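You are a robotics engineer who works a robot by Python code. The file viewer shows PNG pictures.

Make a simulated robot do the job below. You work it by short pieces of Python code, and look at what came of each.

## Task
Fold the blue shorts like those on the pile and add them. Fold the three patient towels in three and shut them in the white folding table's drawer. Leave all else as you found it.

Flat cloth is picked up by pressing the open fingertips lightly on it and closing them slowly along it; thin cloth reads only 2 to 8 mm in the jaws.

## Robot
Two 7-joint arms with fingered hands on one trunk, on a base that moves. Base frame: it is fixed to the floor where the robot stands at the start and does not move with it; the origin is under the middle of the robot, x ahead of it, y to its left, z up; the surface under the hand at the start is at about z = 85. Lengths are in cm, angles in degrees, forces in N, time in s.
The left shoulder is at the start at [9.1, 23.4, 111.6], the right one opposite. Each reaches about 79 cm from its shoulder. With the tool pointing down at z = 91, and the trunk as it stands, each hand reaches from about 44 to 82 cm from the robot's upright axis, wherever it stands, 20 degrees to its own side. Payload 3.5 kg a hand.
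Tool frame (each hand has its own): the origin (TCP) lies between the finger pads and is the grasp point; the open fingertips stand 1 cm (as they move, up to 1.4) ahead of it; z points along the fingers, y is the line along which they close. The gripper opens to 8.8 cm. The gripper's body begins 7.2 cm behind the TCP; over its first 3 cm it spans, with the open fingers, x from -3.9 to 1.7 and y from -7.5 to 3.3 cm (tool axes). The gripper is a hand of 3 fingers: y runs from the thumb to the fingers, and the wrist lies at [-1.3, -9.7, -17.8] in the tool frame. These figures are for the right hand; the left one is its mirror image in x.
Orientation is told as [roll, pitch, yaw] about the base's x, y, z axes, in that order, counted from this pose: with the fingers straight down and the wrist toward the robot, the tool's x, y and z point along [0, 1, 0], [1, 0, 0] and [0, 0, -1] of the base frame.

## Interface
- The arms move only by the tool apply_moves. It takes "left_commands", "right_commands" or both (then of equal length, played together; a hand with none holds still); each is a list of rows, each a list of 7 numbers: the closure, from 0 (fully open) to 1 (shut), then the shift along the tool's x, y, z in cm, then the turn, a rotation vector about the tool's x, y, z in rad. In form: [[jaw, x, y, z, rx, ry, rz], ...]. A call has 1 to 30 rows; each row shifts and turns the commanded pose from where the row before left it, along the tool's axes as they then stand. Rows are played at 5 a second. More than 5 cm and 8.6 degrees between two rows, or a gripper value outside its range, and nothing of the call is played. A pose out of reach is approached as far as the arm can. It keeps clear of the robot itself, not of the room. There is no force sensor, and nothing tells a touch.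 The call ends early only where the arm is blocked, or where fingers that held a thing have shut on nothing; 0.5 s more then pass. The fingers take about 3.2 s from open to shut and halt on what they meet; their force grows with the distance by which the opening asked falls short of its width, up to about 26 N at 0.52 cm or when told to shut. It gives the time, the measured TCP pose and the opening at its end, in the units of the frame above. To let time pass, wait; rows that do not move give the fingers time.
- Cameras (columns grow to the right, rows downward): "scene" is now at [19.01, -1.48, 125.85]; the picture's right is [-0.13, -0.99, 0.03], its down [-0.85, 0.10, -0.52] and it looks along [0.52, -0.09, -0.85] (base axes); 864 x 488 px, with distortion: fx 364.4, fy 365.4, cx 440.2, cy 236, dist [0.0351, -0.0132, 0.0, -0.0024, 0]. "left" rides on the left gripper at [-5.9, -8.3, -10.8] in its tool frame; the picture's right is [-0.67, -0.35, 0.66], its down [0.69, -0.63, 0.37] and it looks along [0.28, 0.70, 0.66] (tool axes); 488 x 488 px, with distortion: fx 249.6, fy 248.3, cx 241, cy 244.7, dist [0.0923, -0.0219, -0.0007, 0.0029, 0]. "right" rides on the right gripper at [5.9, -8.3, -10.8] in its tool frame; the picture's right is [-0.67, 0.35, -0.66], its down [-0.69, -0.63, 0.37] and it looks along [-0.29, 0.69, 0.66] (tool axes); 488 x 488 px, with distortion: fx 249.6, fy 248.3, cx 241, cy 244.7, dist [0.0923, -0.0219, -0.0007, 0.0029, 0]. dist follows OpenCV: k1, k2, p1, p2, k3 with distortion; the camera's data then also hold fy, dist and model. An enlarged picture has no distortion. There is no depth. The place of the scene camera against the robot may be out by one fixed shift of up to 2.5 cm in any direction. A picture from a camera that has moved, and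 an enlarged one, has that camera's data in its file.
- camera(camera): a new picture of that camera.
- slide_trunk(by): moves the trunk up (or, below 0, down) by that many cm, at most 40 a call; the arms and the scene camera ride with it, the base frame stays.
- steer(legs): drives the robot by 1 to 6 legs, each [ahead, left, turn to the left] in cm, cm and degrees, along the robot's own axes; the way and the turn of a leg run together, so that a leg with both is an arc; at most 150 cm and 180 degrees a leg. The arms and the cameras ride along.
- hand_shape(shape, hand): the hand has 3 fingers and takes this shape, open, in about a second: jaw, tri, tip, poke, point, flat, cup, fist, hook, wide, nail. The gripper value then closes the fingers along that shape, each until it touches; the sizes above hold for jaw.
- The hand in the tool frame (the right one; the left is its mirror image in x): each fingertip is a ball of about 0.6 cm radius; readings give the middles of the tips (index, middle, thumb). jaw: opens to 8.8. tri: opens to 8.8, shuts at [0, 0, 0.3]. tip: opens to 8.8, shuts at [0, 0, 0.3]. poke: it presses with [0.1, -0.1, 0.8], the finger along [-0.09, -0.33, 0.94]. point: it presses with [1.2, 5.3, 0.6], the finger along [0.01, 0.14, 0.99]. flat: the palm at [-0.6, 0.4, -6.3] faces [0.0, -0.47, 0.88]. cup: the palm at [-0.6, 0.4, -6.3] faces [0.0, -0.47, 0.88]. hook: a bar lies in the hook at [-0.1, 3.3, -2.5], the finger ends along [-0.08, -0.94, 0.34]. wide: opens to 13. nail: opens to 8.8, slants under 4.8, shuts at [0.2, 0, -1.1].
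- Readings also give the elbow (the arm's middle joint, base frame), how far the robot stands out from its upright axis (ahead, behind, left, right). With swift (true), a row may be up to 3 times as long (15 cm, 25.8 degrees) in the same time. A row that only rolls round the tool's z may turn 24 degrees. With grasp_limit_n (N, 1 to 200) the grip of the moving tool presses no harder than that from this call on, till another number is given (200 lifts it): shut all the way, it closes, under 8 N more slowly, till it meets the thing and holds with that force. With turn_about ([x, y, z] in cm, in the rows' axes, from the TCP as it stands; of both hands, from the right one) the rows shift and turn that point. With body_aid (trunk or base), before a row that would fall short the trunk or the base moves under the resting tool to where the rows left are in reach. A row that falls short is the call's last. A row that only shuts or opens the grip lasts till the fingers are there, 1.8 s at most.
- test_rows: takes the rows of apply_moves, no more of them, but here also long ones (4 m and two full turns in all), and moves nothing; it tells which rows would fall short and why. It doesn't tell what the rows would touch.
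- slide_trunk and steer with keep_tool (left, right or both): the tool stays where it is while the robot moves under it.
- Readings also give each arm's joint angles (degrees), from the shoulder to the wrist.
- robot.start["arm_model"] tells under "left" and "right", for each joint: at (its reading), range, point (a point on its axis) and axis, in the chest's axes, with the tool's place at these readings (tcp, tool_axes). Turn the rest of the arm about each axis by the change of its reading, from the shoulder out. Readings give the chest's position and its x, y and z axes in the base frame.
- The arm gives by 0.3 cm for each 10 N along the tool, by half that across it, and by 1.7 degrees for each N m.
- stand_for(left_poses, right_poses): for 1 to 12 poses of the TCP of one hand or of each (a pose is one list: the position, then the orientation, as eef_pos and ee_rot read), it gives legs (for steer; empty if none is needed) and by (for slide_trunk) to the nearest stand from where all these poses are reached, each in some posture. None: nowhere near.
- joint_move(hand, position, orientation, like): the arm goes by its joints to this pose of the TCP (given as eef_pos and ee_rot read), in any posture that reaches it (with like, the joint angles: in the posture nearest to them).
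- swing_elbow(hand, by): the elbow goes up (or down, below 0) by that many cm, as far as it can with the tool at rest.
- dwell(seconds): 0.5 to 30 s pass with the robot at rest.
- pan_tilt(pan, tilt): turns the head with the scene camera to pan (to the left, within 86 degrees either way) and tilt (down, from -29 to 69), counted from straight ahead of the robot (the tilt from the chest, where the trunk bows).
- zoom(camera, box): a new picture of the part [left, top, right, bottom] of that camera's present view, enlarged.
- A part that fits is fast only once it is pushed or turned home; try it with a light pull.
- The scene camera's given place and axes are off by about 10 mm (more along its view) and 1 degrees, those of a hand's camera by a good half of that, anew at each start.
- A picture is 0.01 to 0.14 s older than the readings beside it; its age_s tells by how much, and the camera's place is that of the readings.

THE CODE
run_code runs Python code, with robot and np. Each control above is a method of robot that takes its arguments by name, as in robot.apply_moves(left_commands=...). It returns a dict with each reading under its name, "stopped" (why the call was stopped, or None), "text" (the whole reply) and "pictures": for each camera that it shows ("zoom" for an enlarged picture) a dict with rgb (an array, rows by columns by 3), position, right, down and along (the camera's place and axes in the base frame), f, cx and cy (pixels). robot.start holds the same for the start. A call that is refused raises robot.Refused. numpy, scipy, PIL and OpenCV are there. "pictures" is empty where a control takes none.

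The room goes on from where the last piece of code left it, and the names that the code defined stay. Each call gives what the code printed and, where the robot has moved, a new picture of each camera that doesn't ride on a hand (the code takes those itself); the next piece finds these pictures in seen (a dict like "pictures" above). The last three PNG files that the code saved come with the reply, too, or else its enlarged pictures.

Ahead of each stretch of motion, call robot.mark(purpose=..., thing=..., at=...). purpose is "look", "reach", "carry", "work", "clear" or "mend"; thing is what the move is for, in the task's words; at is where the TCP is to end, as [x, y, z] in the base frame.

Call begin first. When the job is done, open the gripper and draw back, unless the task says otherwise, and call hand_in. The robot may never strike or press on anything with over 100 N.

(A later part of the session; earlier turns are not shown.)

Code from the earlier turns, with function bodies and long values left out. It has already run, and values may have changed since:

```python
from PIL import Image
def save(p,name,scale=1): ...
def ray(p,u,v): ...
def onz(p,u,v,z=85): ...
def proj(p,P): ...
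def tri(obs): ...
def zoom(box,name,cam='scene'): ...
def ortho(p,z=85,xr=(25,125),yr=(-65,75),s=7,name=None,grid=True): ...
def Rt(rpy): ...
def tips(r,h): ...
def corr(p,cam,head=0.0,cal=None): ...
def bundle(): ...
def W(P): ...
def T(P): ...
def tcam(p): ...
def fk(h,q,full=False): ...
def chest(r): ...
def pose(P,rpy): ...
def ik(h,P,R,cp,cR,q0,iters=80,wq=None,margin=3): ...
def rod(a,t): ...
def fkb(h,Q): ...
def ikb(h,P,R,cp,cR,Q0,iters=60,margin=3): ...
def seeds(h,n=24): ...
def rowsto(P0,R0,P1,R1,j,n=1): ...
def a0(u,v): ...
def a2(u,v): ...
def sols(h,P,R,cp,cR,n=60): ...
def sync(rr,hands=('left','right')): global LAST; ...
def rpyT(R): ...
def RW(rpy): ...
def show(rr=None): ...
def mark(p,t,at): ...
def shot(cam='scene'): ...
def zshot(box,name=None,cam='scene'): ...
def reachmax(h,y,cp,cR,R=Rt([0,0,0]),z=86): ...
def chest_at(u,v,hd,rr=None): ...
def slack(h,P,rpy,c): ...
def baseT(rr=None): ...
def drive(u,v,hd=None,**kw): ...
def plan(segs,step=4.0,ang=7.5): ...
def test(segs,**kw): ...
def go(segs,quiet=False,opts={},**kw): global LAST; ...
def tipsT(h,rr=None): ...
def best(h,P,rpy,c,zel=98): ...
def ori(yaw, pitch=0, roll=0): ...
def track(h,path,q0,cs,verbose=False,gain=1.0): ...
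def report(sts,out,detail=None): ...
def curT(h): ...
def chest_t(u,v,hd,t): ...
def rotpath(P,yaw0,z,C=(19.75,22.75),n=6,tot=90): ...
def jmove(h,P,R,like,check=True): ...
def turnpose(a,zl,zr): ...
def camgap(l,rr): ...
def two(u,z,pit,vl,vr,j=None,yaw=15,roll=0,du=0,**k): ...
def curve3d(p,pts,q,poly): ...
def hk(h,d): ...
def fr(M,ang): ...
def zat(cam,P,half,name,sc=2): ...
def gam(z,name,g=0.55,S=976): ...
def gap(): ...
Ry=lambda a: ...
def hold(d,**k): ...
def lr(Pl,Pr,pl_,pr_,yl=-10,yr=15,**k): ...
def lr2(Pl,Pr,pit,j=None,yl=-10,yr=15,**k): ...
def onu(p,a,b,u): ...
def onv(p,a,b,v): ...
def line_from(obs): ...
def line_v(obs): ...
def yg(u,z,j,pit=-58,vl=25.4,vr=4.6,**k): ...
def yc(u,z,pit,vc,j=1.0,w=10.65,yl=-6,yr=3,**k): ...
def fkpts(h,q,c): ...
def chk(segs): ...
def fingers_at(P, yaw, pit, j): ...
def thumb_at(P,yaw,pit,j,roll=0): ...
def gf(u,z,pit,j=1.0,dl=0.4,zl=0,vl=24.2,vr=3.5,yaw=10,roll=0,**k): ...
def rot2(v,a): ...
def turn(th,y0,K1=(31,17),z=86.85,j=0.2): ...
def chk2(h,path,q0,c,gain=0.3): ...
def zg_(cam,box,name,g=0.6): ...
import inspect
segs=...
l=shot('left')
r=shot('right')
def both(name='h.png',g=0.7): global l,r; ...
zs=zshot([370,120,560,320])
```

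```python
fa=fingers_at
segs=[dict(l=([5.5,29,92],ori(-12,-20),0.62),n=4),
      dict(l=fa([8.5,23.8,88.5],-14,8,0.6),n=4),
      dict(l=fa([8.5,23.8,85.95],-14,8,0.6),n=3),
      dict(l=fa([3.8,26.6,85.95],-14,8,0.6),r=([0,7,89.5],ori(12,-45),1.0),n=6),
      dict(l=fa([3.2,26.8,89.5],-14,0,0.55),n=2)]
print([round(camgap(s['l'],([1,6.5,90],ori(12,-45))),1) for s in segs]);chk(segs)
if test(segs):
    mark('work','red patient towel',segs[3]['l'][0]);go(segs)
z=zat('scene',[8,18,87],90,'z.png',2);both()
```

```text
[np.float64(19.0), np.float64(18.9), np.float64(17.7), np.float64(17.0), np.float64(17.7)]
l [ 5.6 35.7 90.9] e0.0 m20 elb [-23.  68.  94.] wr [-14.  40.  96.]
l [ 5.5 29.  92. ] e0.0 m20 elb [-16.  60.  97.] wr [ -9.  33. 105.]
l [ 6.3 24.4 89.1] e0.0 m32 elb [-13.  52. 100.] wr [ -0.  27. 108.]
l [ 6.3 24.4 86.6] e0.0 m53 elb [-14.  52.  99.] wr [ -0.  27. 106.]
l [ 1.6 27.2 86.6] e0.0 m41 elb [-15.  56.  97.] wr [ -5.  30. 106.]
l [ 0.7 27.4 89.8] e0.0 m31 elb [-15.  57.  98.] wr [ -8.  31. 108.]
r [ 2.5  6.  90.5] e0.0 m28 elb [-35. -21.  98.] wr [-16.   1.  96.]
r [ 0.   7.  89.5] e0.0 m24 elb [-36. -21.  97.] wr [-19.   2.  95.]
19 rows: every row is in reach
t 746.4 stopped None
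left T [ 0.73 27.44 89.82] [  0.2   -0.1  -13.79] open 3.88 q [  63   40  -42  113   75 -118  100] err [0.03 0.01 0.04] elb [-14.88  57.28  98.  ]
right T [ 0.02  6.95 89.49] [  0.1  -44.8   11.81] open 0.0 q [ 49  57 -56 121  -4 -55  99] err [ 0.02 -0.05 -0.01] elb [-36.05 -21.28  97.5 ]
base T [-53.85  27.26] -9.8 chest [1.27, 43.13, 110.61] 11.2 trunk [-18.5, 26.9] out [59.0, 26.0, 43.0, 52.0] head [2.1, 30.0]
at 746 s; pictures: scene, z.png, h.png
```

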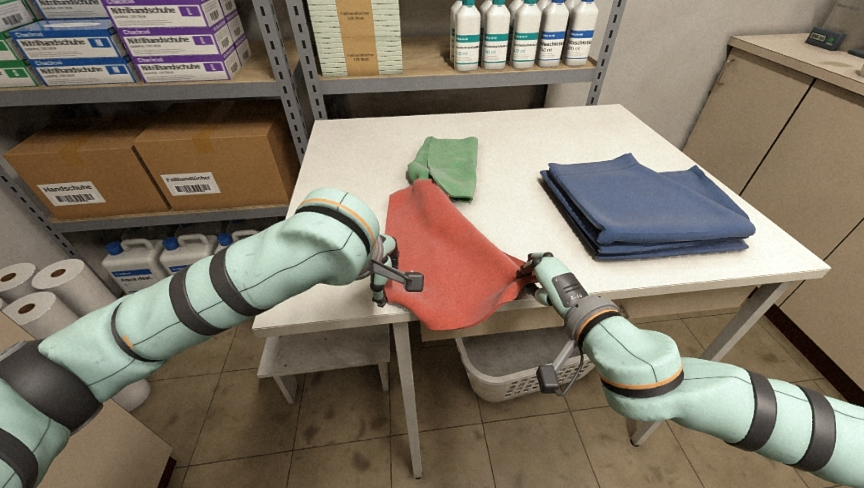

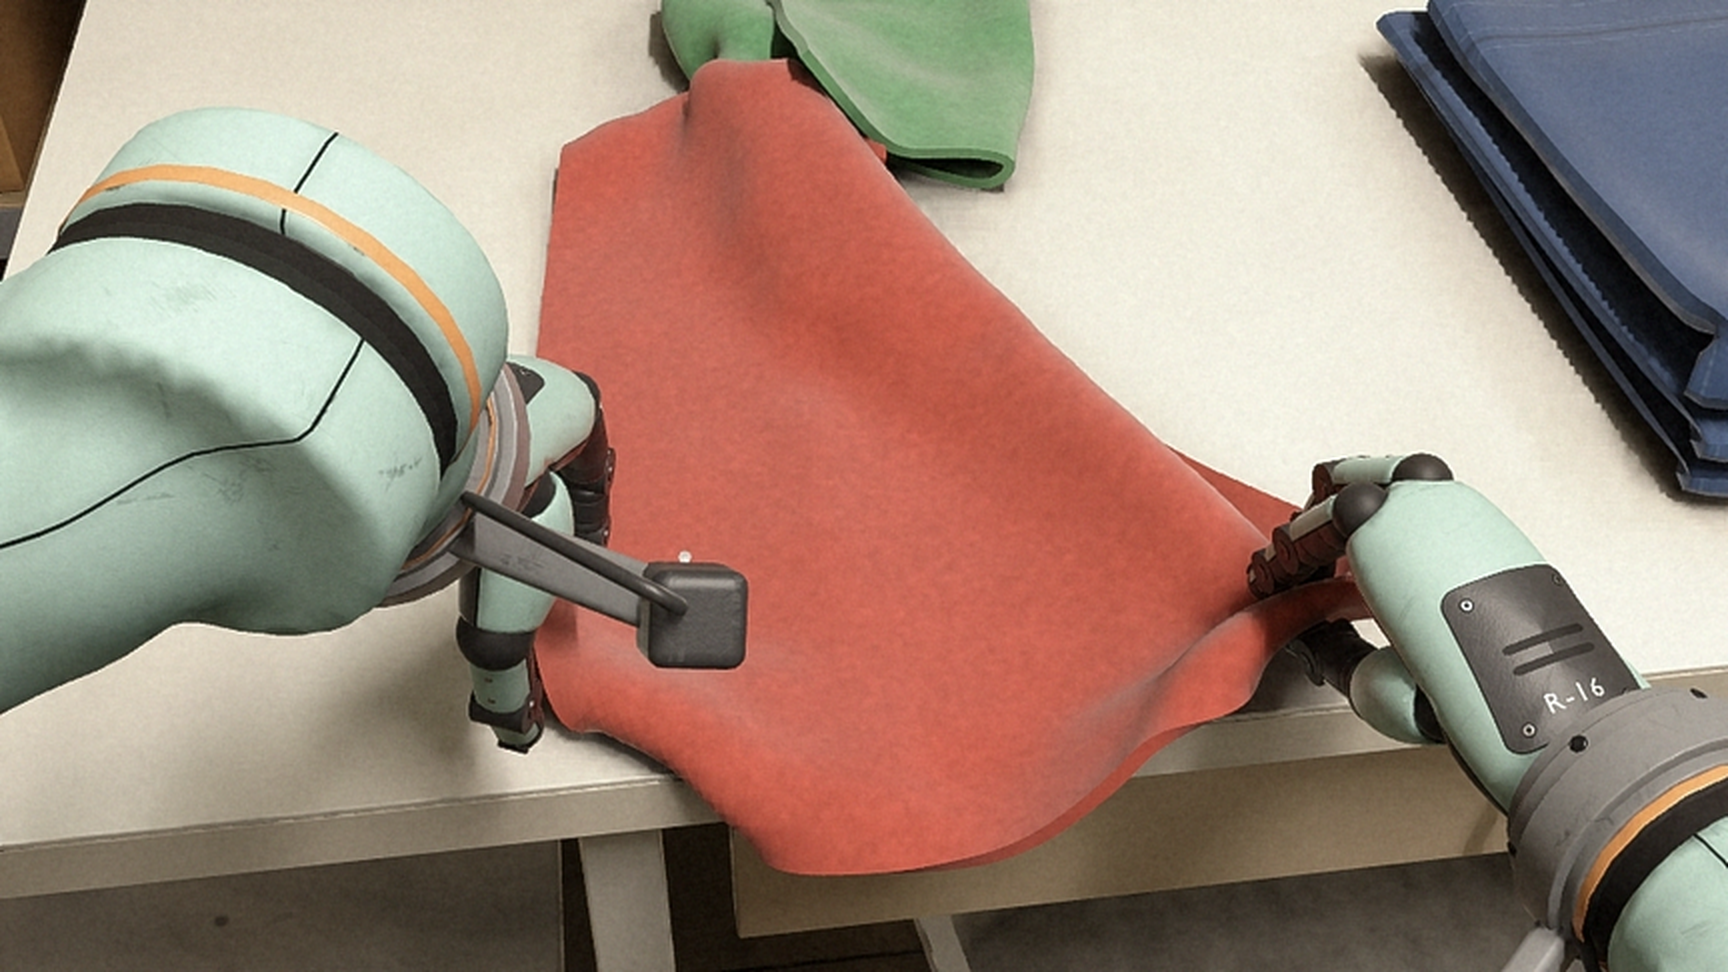

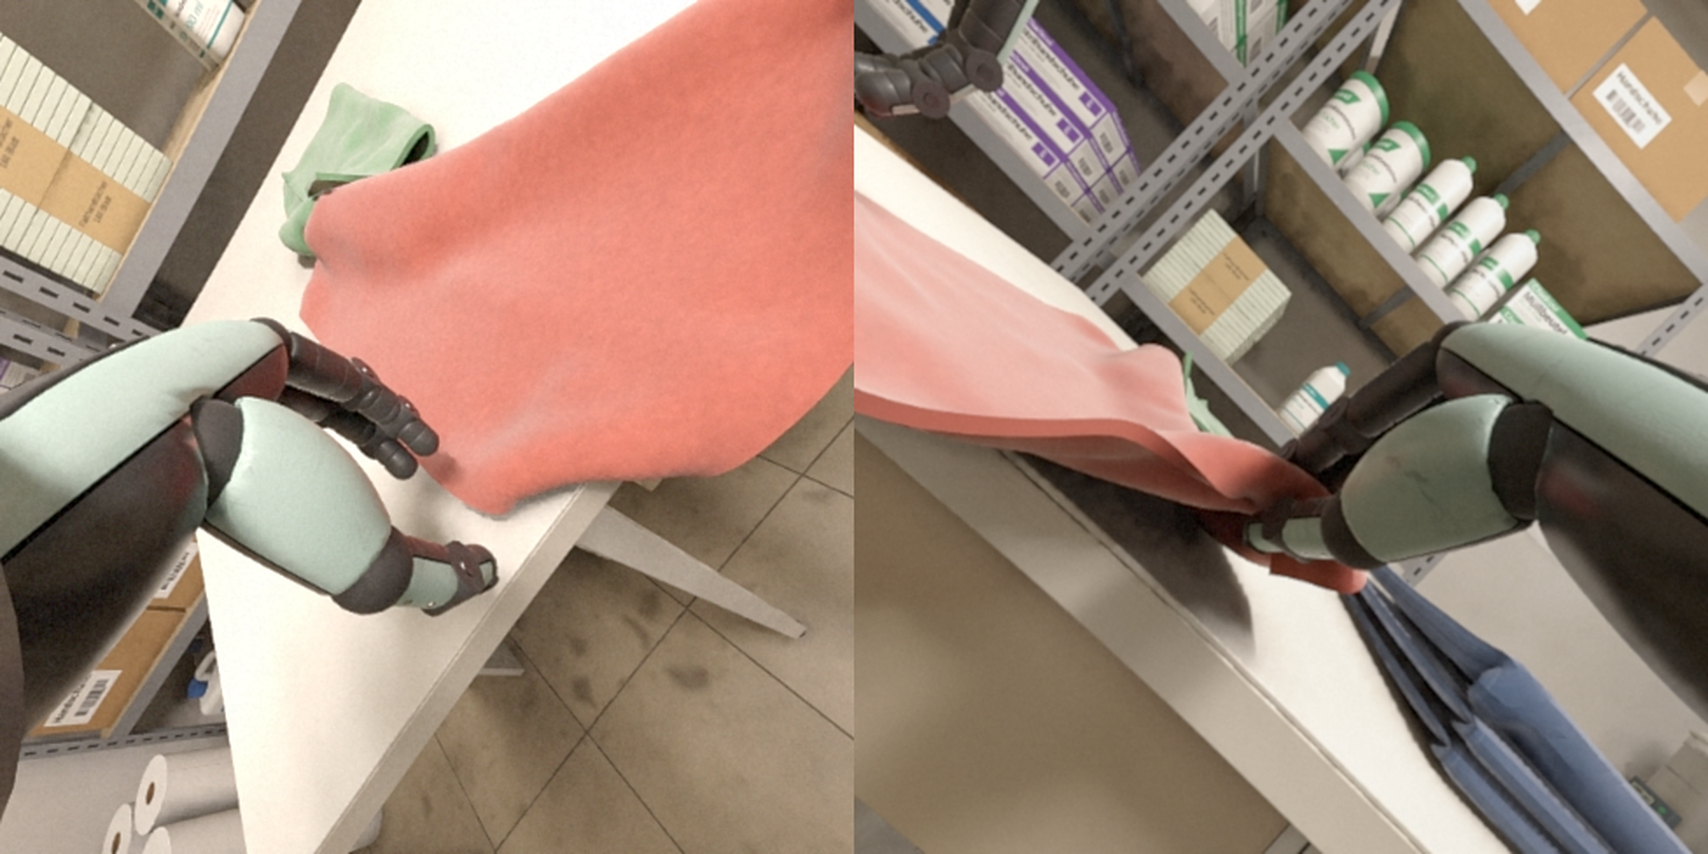

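```python
segs=[dict(l=([-5,27,89.5],ori(-14,-25),0.4),n=4),
      dict(l=([-9,25,85.5],ori(-14,-58),0.15),n=5)]
print([round(camgap(s['l'],([0,7,89.5],ori(12,-45))),1) for s in segs]);chk(segs)
if test(segs):
    mark('reach','red patient towel',segs[-1]['l'][0]);go(segs)
both()
zl=zat('left',[0,21,86],130,'zl.png',1.5)
z=zat('scene',[2,18,87],60,'z.png',2)
```

```text
[np.float64(15.3), np.float64(17.1)]
l [ 0.7 27.4 89.8] e0.0 m31 elb [-15.  57.  98.] wr [ -8.  31. 108.]
l [-5.  27.  89.5] e0.0 m10 elb [-19.  60.  93.] wr [-21.  32. 102.]
l [-9.  25.  85.5] e0.0 m9 elb [-22.  59.  89.] wr [-28.  31.  87.]
9 rows: every row is in reach
t 748.7 stopped None
left T [-8.95 24.94 85.48] [  0.   -58.1  -14.19] open 7.22 q [  46   36  -83  125  -20 -114  128] err [ 0.05 -0.06 -0.02] elb [-21.8   59.04  89.4 ]
right T [ 0.03  6.93 89.51] [  0.1  -44.8   11.81] open 0.0 q [ 49  57 -56 121  -4 -55  99] err [ 0.03 -0.07  0.01] elb [-36.05 -21.28  97.5 ]
base T [-53.85  27.26] -9.8 chest [1.25, 43.13, 110.54] 11.2 trunk [-18.5, 26.9] out [59.0, 26.0, 43.0, 52.0] head [2.1, 30.0]
at 749 s; pictures: scene, h.png, zl.png, z.png
```

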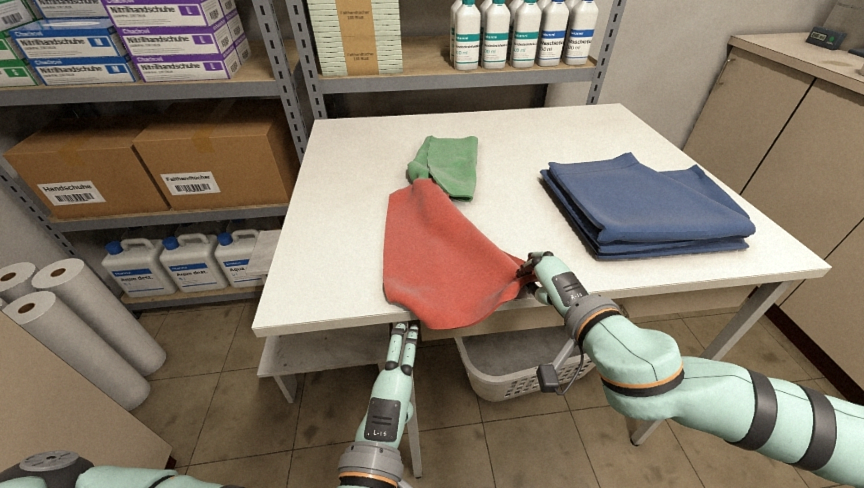

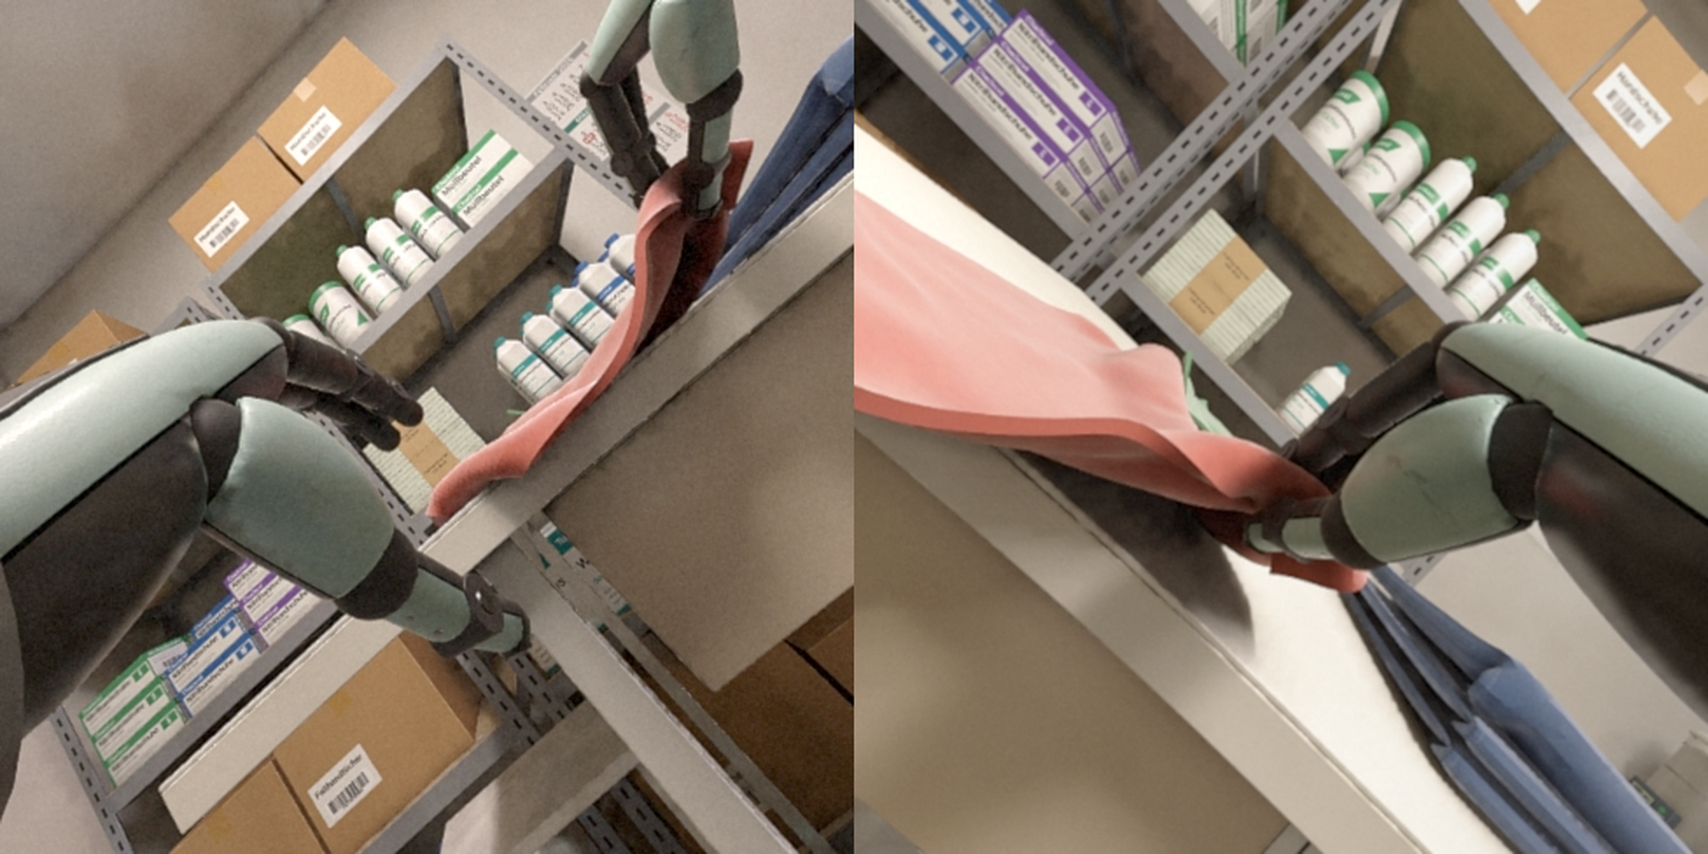

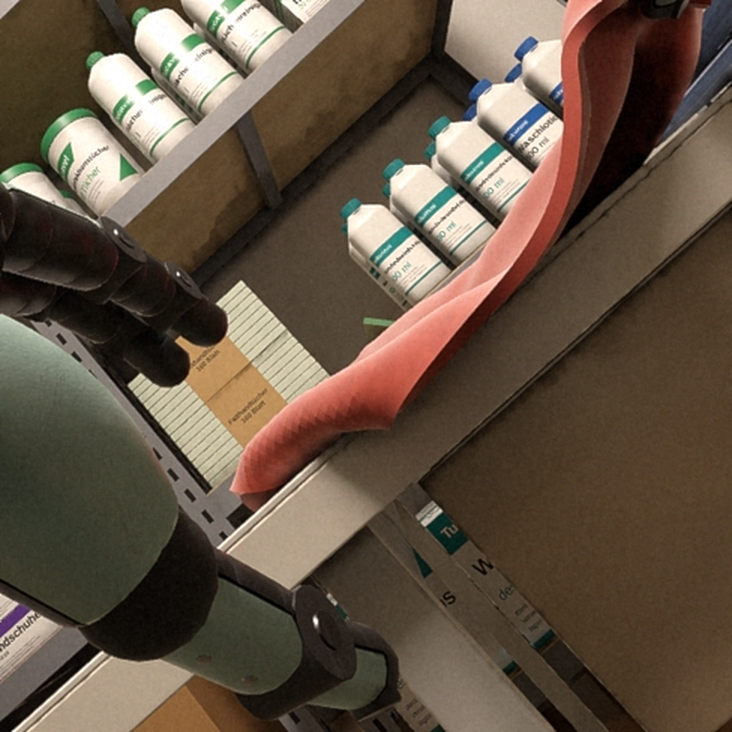

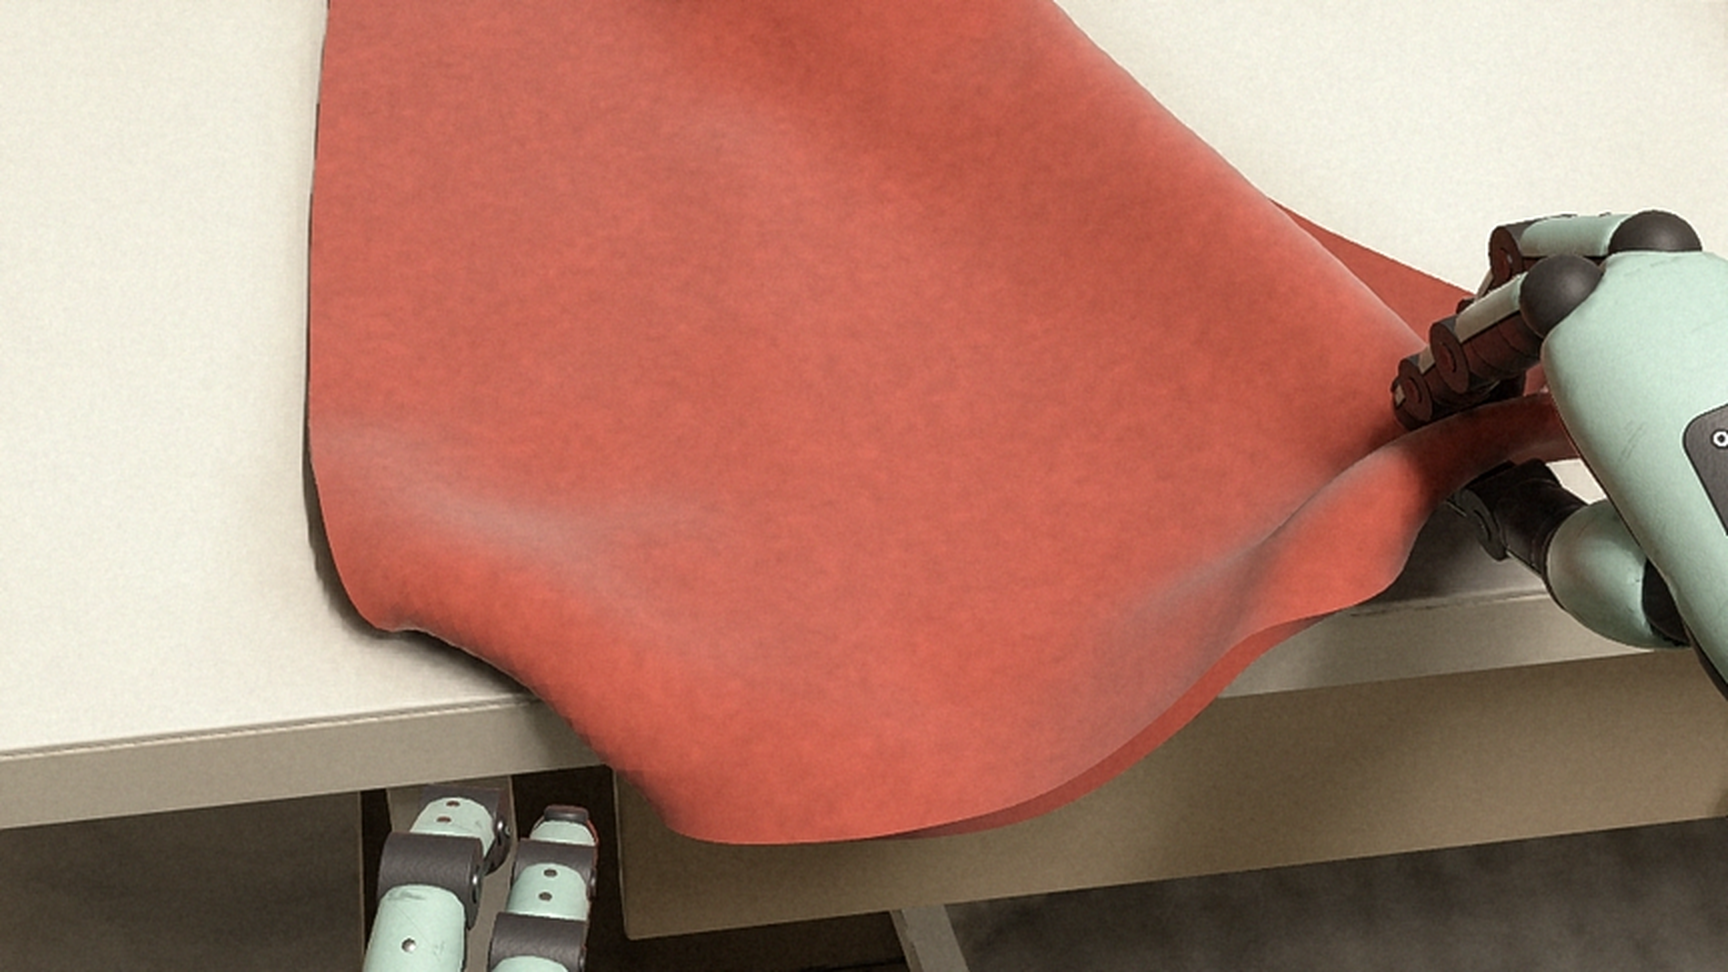

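```python
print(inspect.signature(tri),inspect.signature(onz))
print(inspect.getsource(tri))
print(tri([(zl,(392/1.5,428/1.5)),(z,(675/2,828/2))]))
print(tri([(zl,(232/1.5,490/1.5)),(z,(375/2,625/2))]))
print(onz(z,(535/2,700/2),85),onz(z,(1230/2,645/2),85))
```

```text
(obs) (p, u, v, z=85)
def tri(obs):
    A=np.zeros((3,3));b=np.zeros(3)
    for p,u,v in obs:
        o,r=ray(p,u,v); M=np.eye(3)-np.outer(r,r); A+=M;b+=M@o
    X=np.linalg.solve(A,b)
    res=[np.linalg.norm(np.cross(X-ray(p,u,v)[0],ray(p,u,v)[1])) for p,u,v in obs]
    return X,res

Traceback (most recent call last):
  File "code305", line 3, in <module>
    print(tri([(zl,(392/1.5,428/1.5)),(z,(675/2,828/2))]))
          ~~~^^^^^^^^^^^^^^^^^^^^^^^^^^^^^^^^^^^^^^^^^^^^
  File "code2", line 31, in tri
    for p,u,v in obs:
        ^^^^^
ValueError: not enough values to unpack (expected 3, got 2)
at 749 s; pictures: none, as the robot has not moved
```

```python
print(tri([(zl,392/1.5,428/1.5),(z,675/2,828/2)]))
print(tri([(zl,232/1.5,490/1.5),(z,375/2,625/2)]))
print(onz(z,535/2,700/2,85),onz(z,1230/2,645/2,85))
```

```text
(array([-3.18, 22.19, 84.27]), [np.float64(0.06175740946706816), np.float64(0.06175740946707362)])
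(array([ 0.6 , 27.29, 86.23]), [np.float64(0.07403609868694401), np.float64(0.07403609868696241)])
[-0.56 24.56 85.  ] [-1.  11.5 85. ]
at 749 s; pictures: none, as the robot has not moved
```

```python
ta=thumb_at
segs=[dict(l=ta([-5,21.3,81.8],-12,-58,0.15),n=3),
      dict(l=ta([-1.7,20.9,82.2],-12,-58,0.15),n=3),
      dict(l=ta([-1.6,20.9,85.5],-12,-58,0.4),n=3),
      dict(l=ta([-0.8,21.3,90.8],-12,-56,0.6),r=([0,7,91],ori(12,-45),1.0),n=5)]
print([round(camgap(s['l'],([0,7,90],ori(12,-45))),1) for s in segs]);chk(segs)
if test(segs):
    mark('reach','red patient towel',segs[-1]['l'][0]);go(segs)
both()
z=zat('scene',[2,18,89],60,'z.png',2)
```

```text
[np.float64(11.3), np.float64(10.4), np.float64(9.0), np.float64(8.0)]
l [-9.  25.  85.5] e0.0 m19 elb [-22.  59.  89.] wr [-28.  31.  87.]
l [-2.9 20.9 85.6] e0.0 m23 elb [-19.  55.  90.] wr [-22.  26.  87.]
l [ 0.4 20.5 86. ] e0.0 m34 elb [-18.  54.  92.] wr [-19.  26.  87.]
l [-0.1 20.6 88.4] e0.0 m33 elb [-18.  55.  92.] wr [-20.  26.  90.]
l [ 0.4 21.1 92.9] e0.0 m26 elb [-17.  55.  94.] wr [-19.  26.  95.]
r [-0.   7.  89.5] e0.0 m24 elb [-36. -21.  97.] wr [-19.   2.  95.]
r [ 0  7 91] e0.0 m22 elb [-36. -21.  98.] wr [-19.   2.  97.]
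14 rows: every row is in reach
t 751.9 stopped None
left T [ 0.34 20.98 92.89] [  0.1  -56.1  -12.19] open 3.35 q [  60   34  -69  118   -3 -107  119] err [-0.02 -0.08 -0.03] elb [-16.52  55.11  94.1 ]
right T [ 0.02  6.89 91.03] [  0.1  -44.8   11.71] open 0.0 q [ 50  58 -55 122  -1 -56  98] err [ 0.02 -0.11  0.03] elb [-35.74 -21.6   98.3 ]
base T [-53.85  27.26] -9.8 chest [1.26, 43.11, 110.57] 11.2 trunk [-18.5, 26.9] out [59.0, 26.0, 40.0, 52.0] head [2.1, 30.0]
at 753 s; pictures: scene, h.png, z.png
```

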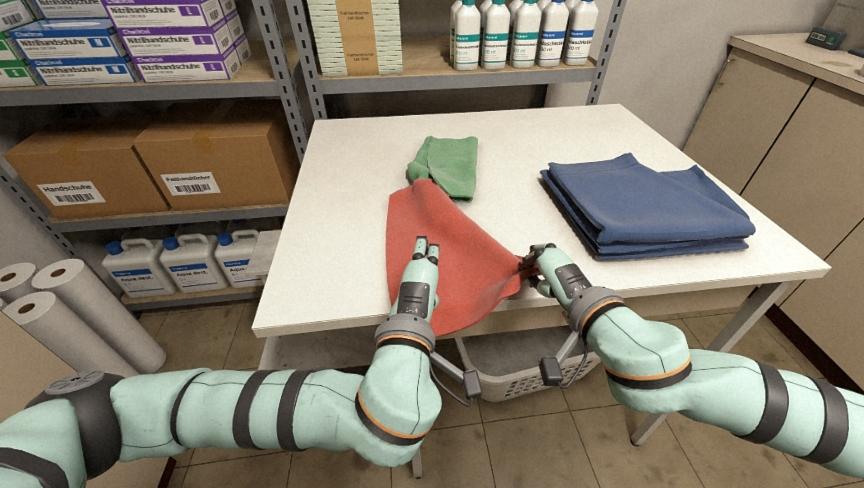

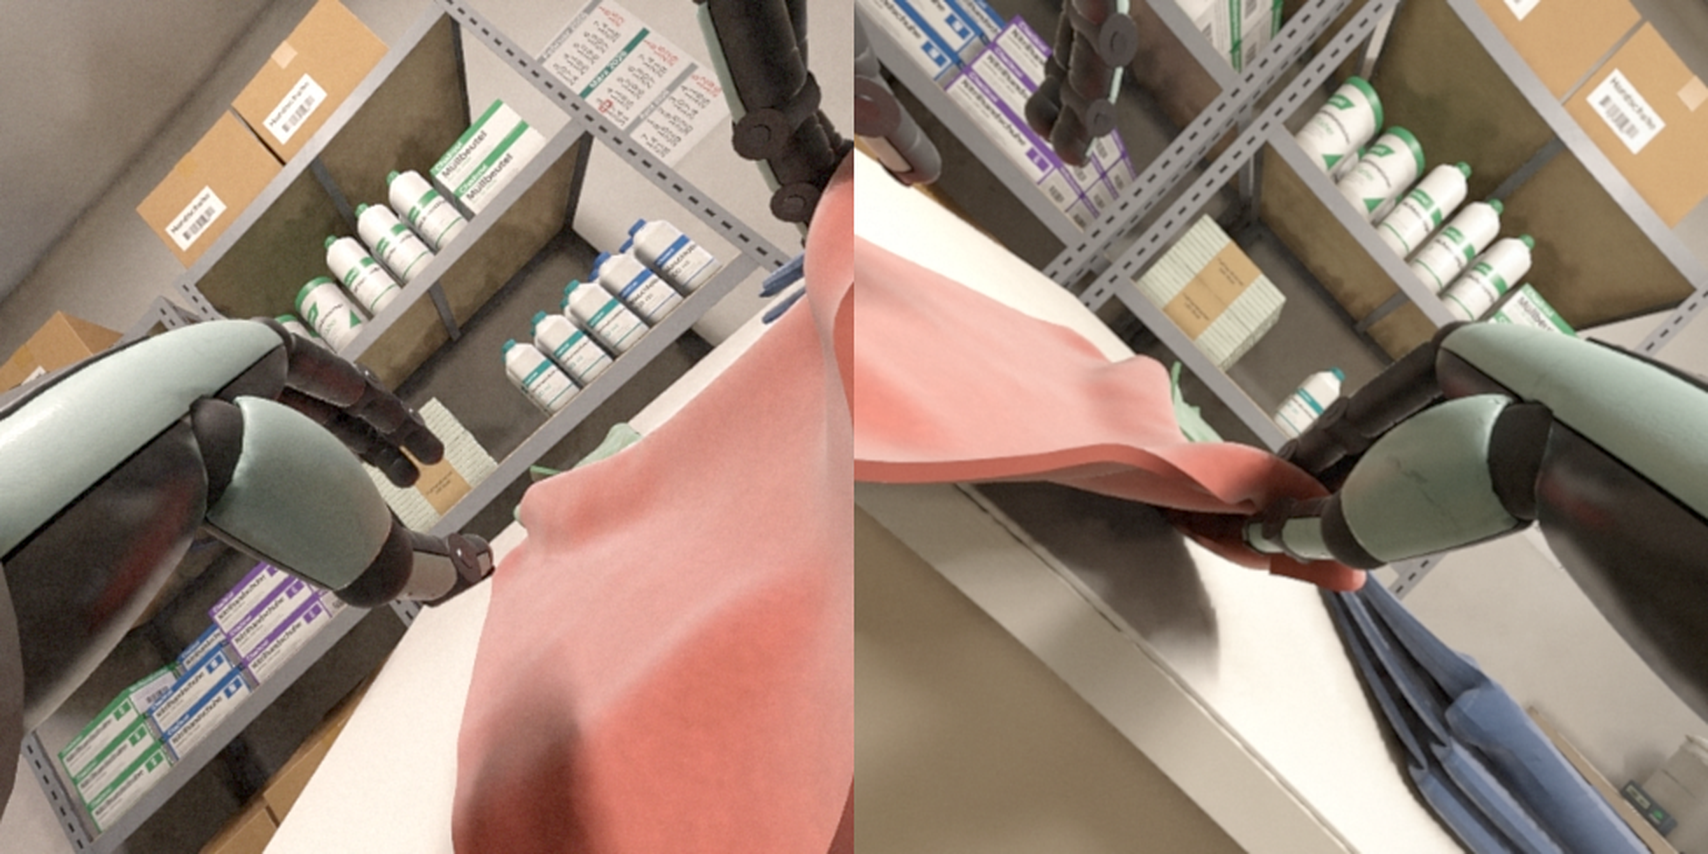

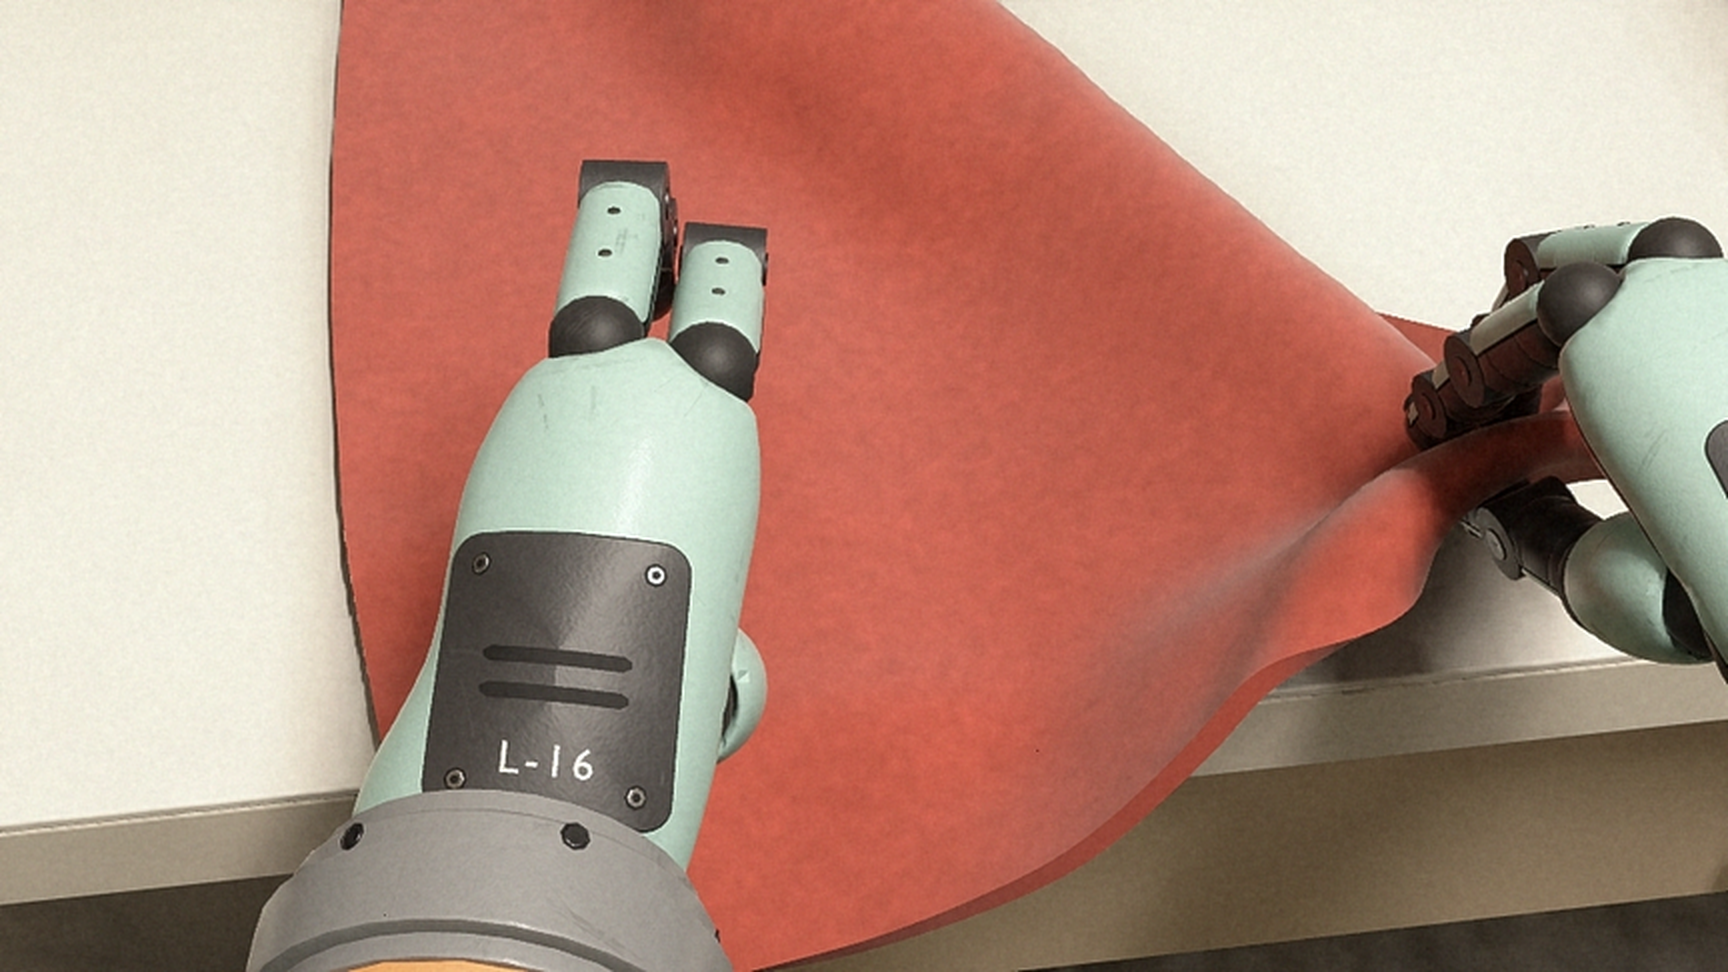

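```python
segs=[dict(l=([-7,24.5,92],ori(-12,-57),0.4),n=3),
      dict(l=([-11,26,86],ori(-12,-58),0.12),n=3)]
chk(segs)
if test(segs):
    mark('reach','red patient towel',segs[-1]['l'][0]);go(segs)
both()
zl=zat('left',[-2,22,84],130,'zl.png',1.5)
z=zat('scene',[-1,18,85],60,'z.png',2)
```

```text
l [ 0.4 21.1 92.9] e0.0 m26 elb [-17.  55.  94.] wr [-19.  26.  95.]
l [-7.  24.5 92. ] e0.0 m13 elb [-20.  58.  91.] wr [-26.  30.  94.]
l [-11  26  86] e0.0 m13 elb [-23.  59.  88.] wr [-31.  31.  87.]
6 rows: every row is in reach
t 754.5 stopped None
left T [-11.03  25.95  85.98] [  0.2  -57.7  -12.19] open 7.87 q [  43   36  -82  128  -21 -118  126] err [-0.03 -0.05 -0.02] elb [-23.31  59.21  88.2 ]
right T [ 0.02  6.95 90.96] [  0.1  -44.8   11.71] open 0.0 q [ 50  58 -55 122  -1 -56  98] err [ 0.02 -0.05 -0.04] elb [-35.77 -21.51  98.3 ]
base T [-53.85  27.26] -9.8 chest [1.23, 43.14, 110.57] 11.2 trunk [-18.5, 26.9] out [59.0, 26.0, 43.0, 52.0] head [2.1, 30.0]
at 755 s; pictures: scene, h.png, zl.png, z.png
```

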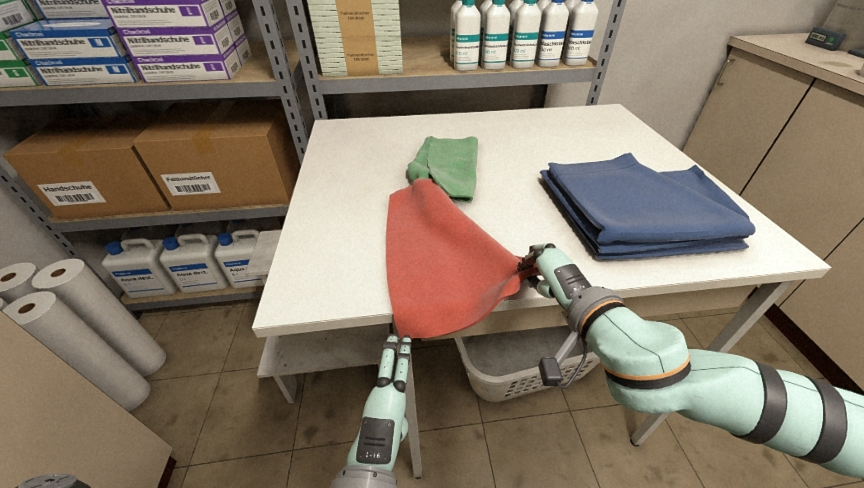

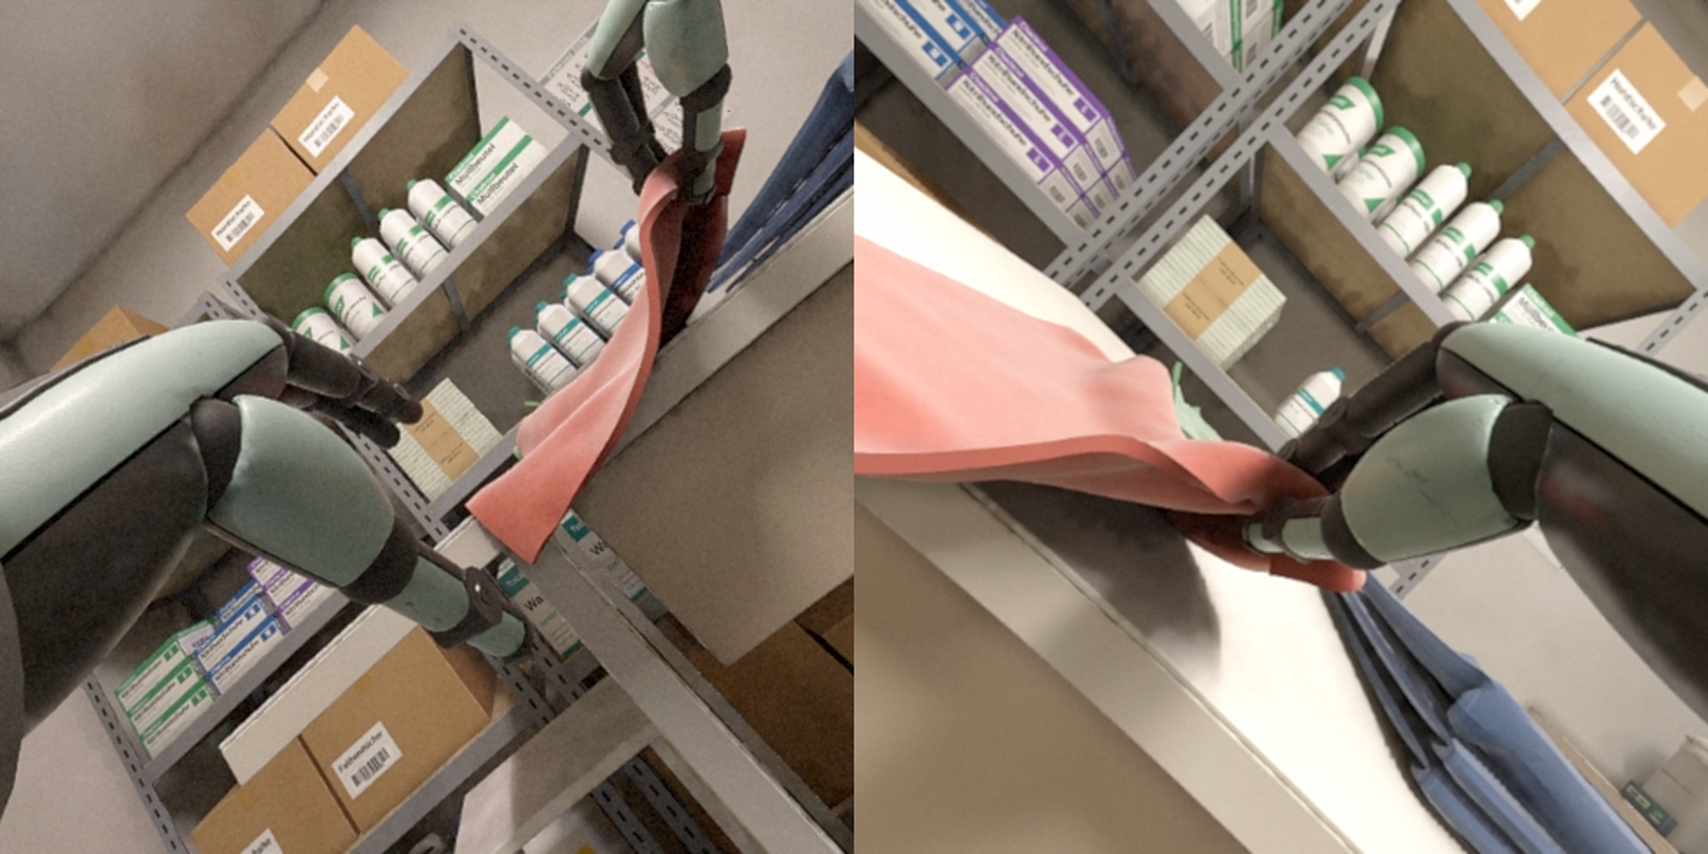

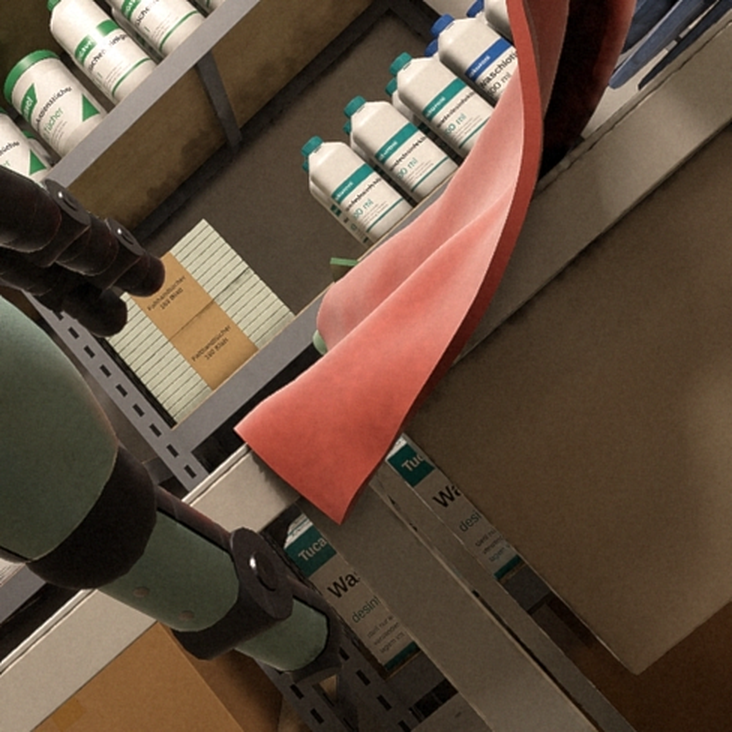

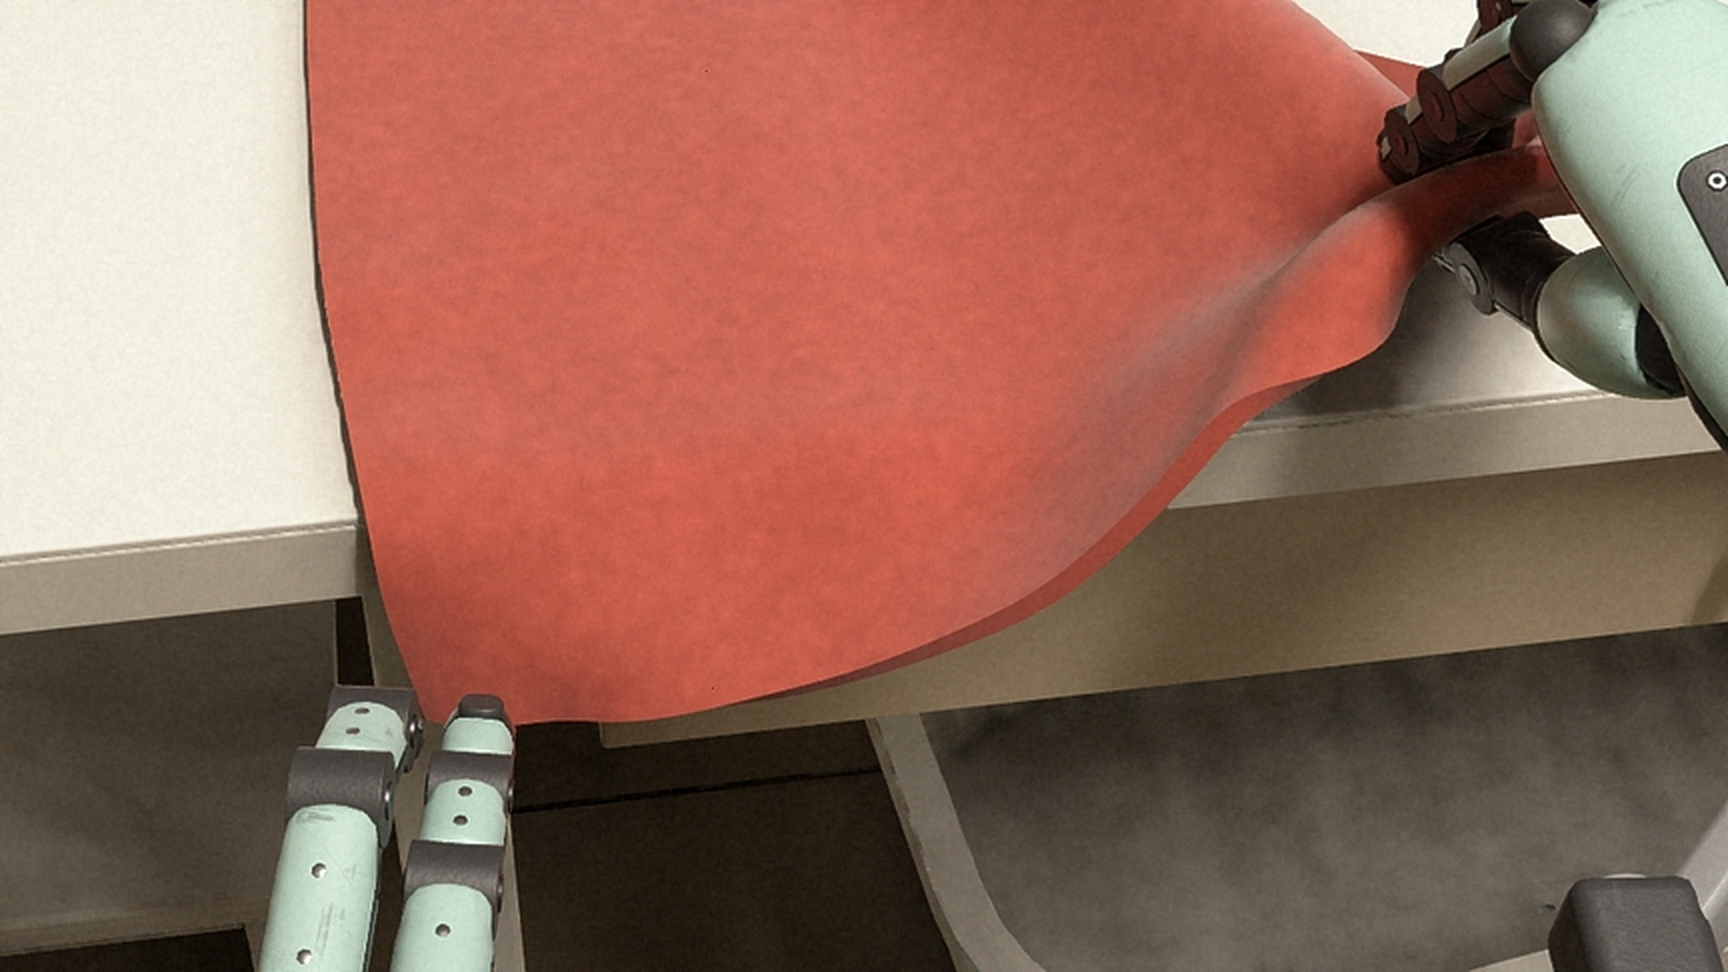

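```python
print(tri([(zl,341/1.5,522/1.5),(z,432/2,728/2)]))
print(onz(z,362/2,520/2,85.4))
print(tri([(zl,236/1.5,428/1.5),(z,366/2,530/2)]))
# free hem points
for pt in [(385,455),(420,400),(465,330),(500,240)]:
    o,d=ray(zl,pt[0]/1.5,pt[1]/1.5);best=None
    hem=np.array([(432,728),(520,724),(640,720),(760,695),(900,655),(1030,590),(1130,505),(1230,405)])/2
    hh=np.concatenate([np.linspace(hem[i],hem[i+1],20) for i in range(len(hem)-1)])
    res=[tri([(zl,pt[0]/1.5,pt[1]/1.5),(z,a,b)]) for a,b in hh];k=np.argmin([x[1][0] for x in res]);print(np.round(res[k][0],1),round(res[k][1][0],2))
print(tipsT('left'))
```

```text
(array([-2.74, 26.15, 81.52]), [np.float64(0.22454536644457157), np.float64(0.22454536644457884)])
[-0.79 27.27 85.4 ]
(array([-1.17, 26.91, 85.65]), [np.float64(0.2785824807788257), np.float64(0.27858248077882247)])
[-3.5 23.6 82.2] 0.03
[-3.8 21.9 82.7] 0.01
[-3.9 19.7 83.4] 0.01
[-4.1 17.2 84.5] 0.02
[[ -8.45  24.89  89.6 ]
 [ -8.19  26.32  89.56]
 [-13.15  26.3   81.97]]
at 755 s; pictures: none, as the robot has not moved
```

```python
segs=[dict(l=ta([-7,19.5,82.0],-18,-68,0.52),n=5),
      dict(l=ta([-1.5,19.0,82.1],-18,-68,0.52),n=4),
      dict(l=ta([-1.45,19.5,84.4],-18,-68,0.58),n=3),
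      dict(l=ta([-1.45,24.3,84.7],-15,-68,0.62),n=5)]
print([round(camgap(s['l'],([0,7,91],ori(12,-45))),1) for s in segs]);chk(segs)
for s in segs:
    P,R,j=s['l'];print(np.round(P+R@[0,0.6+4.4*(1-j),0.28],1))
test(segs)
```

```text
[np.float64(15.6), np.float64(14.0), np.float64(12.6), np.float64(15.3)]
l [-11.  26.  86.] e0.0 m16 elb [-23.  59.  88.] wr [-31.  31.  87.]
l [-6.2 19.2 84.6] e0.0 m23 elb [-20.  54.  89.] wr [-25.  27.  82.]
l [-0.7 18.7 84.7] e0.0 m34 elb [-18.  54.  91.] wr [-19.  26.  82.]
l [-0.7 19.3 86.8] e0.0 m35 elb [-18.  54.  92.] wr [-19.  27.  84.]
l [-0.8 24.1 86.9] e0.0 m34 elb [-19.  58.  92.] wr [-20.  31.  85.]
[-5.  18.8 87. ]
[ 0.5 18.3 87.1]
[ 0.4 18.9 89. ]
[ 0.3 23.8 88.9]
17 rows: every row is in reach
at 755 s; pictures: scene
```

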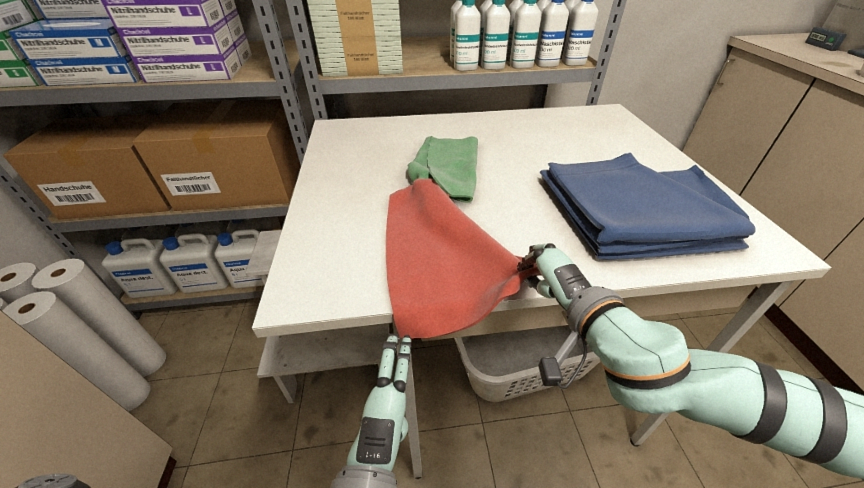

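```python
segs[0]['n']=6
mark('reach','red patient towel',segs[-1]['l'][0]);go(segs)
both()
zl=zat('left',[-2,23,85],110,'zl.png',1.5)
z=zat('scene',[-1,20,85],60,'z.png',2)
```

```text
t 758.5 stopped None
left T [-0.77 24.12 86.91] [  0.7  -67.7  -15.59] open 3.32 q [  55   38  -83  111  -26 -105  136] err [ 0.02 -0.   -0.03] elb [-18.37  58.1   92.9 ]
right T [ 0.    6.97 90.96] [  0.1  -44.8   11.81] open 0.0 q [ 50  58 -55 122  -1 -56  98] err [ 0.   -0.03 -0.04] elb [-35.77 -21.51  98.3 ]
base T [-53.85  27.26] -9.8 chest [1.25, 43.16, 110.61] 11.2 trunk [-18.5, 26.9] out [59.0, 26.0, 43.0, 52.0] head [2.1, 30.0]
at 759 s; pictures: scene, h.png, zl.png, z.png
```

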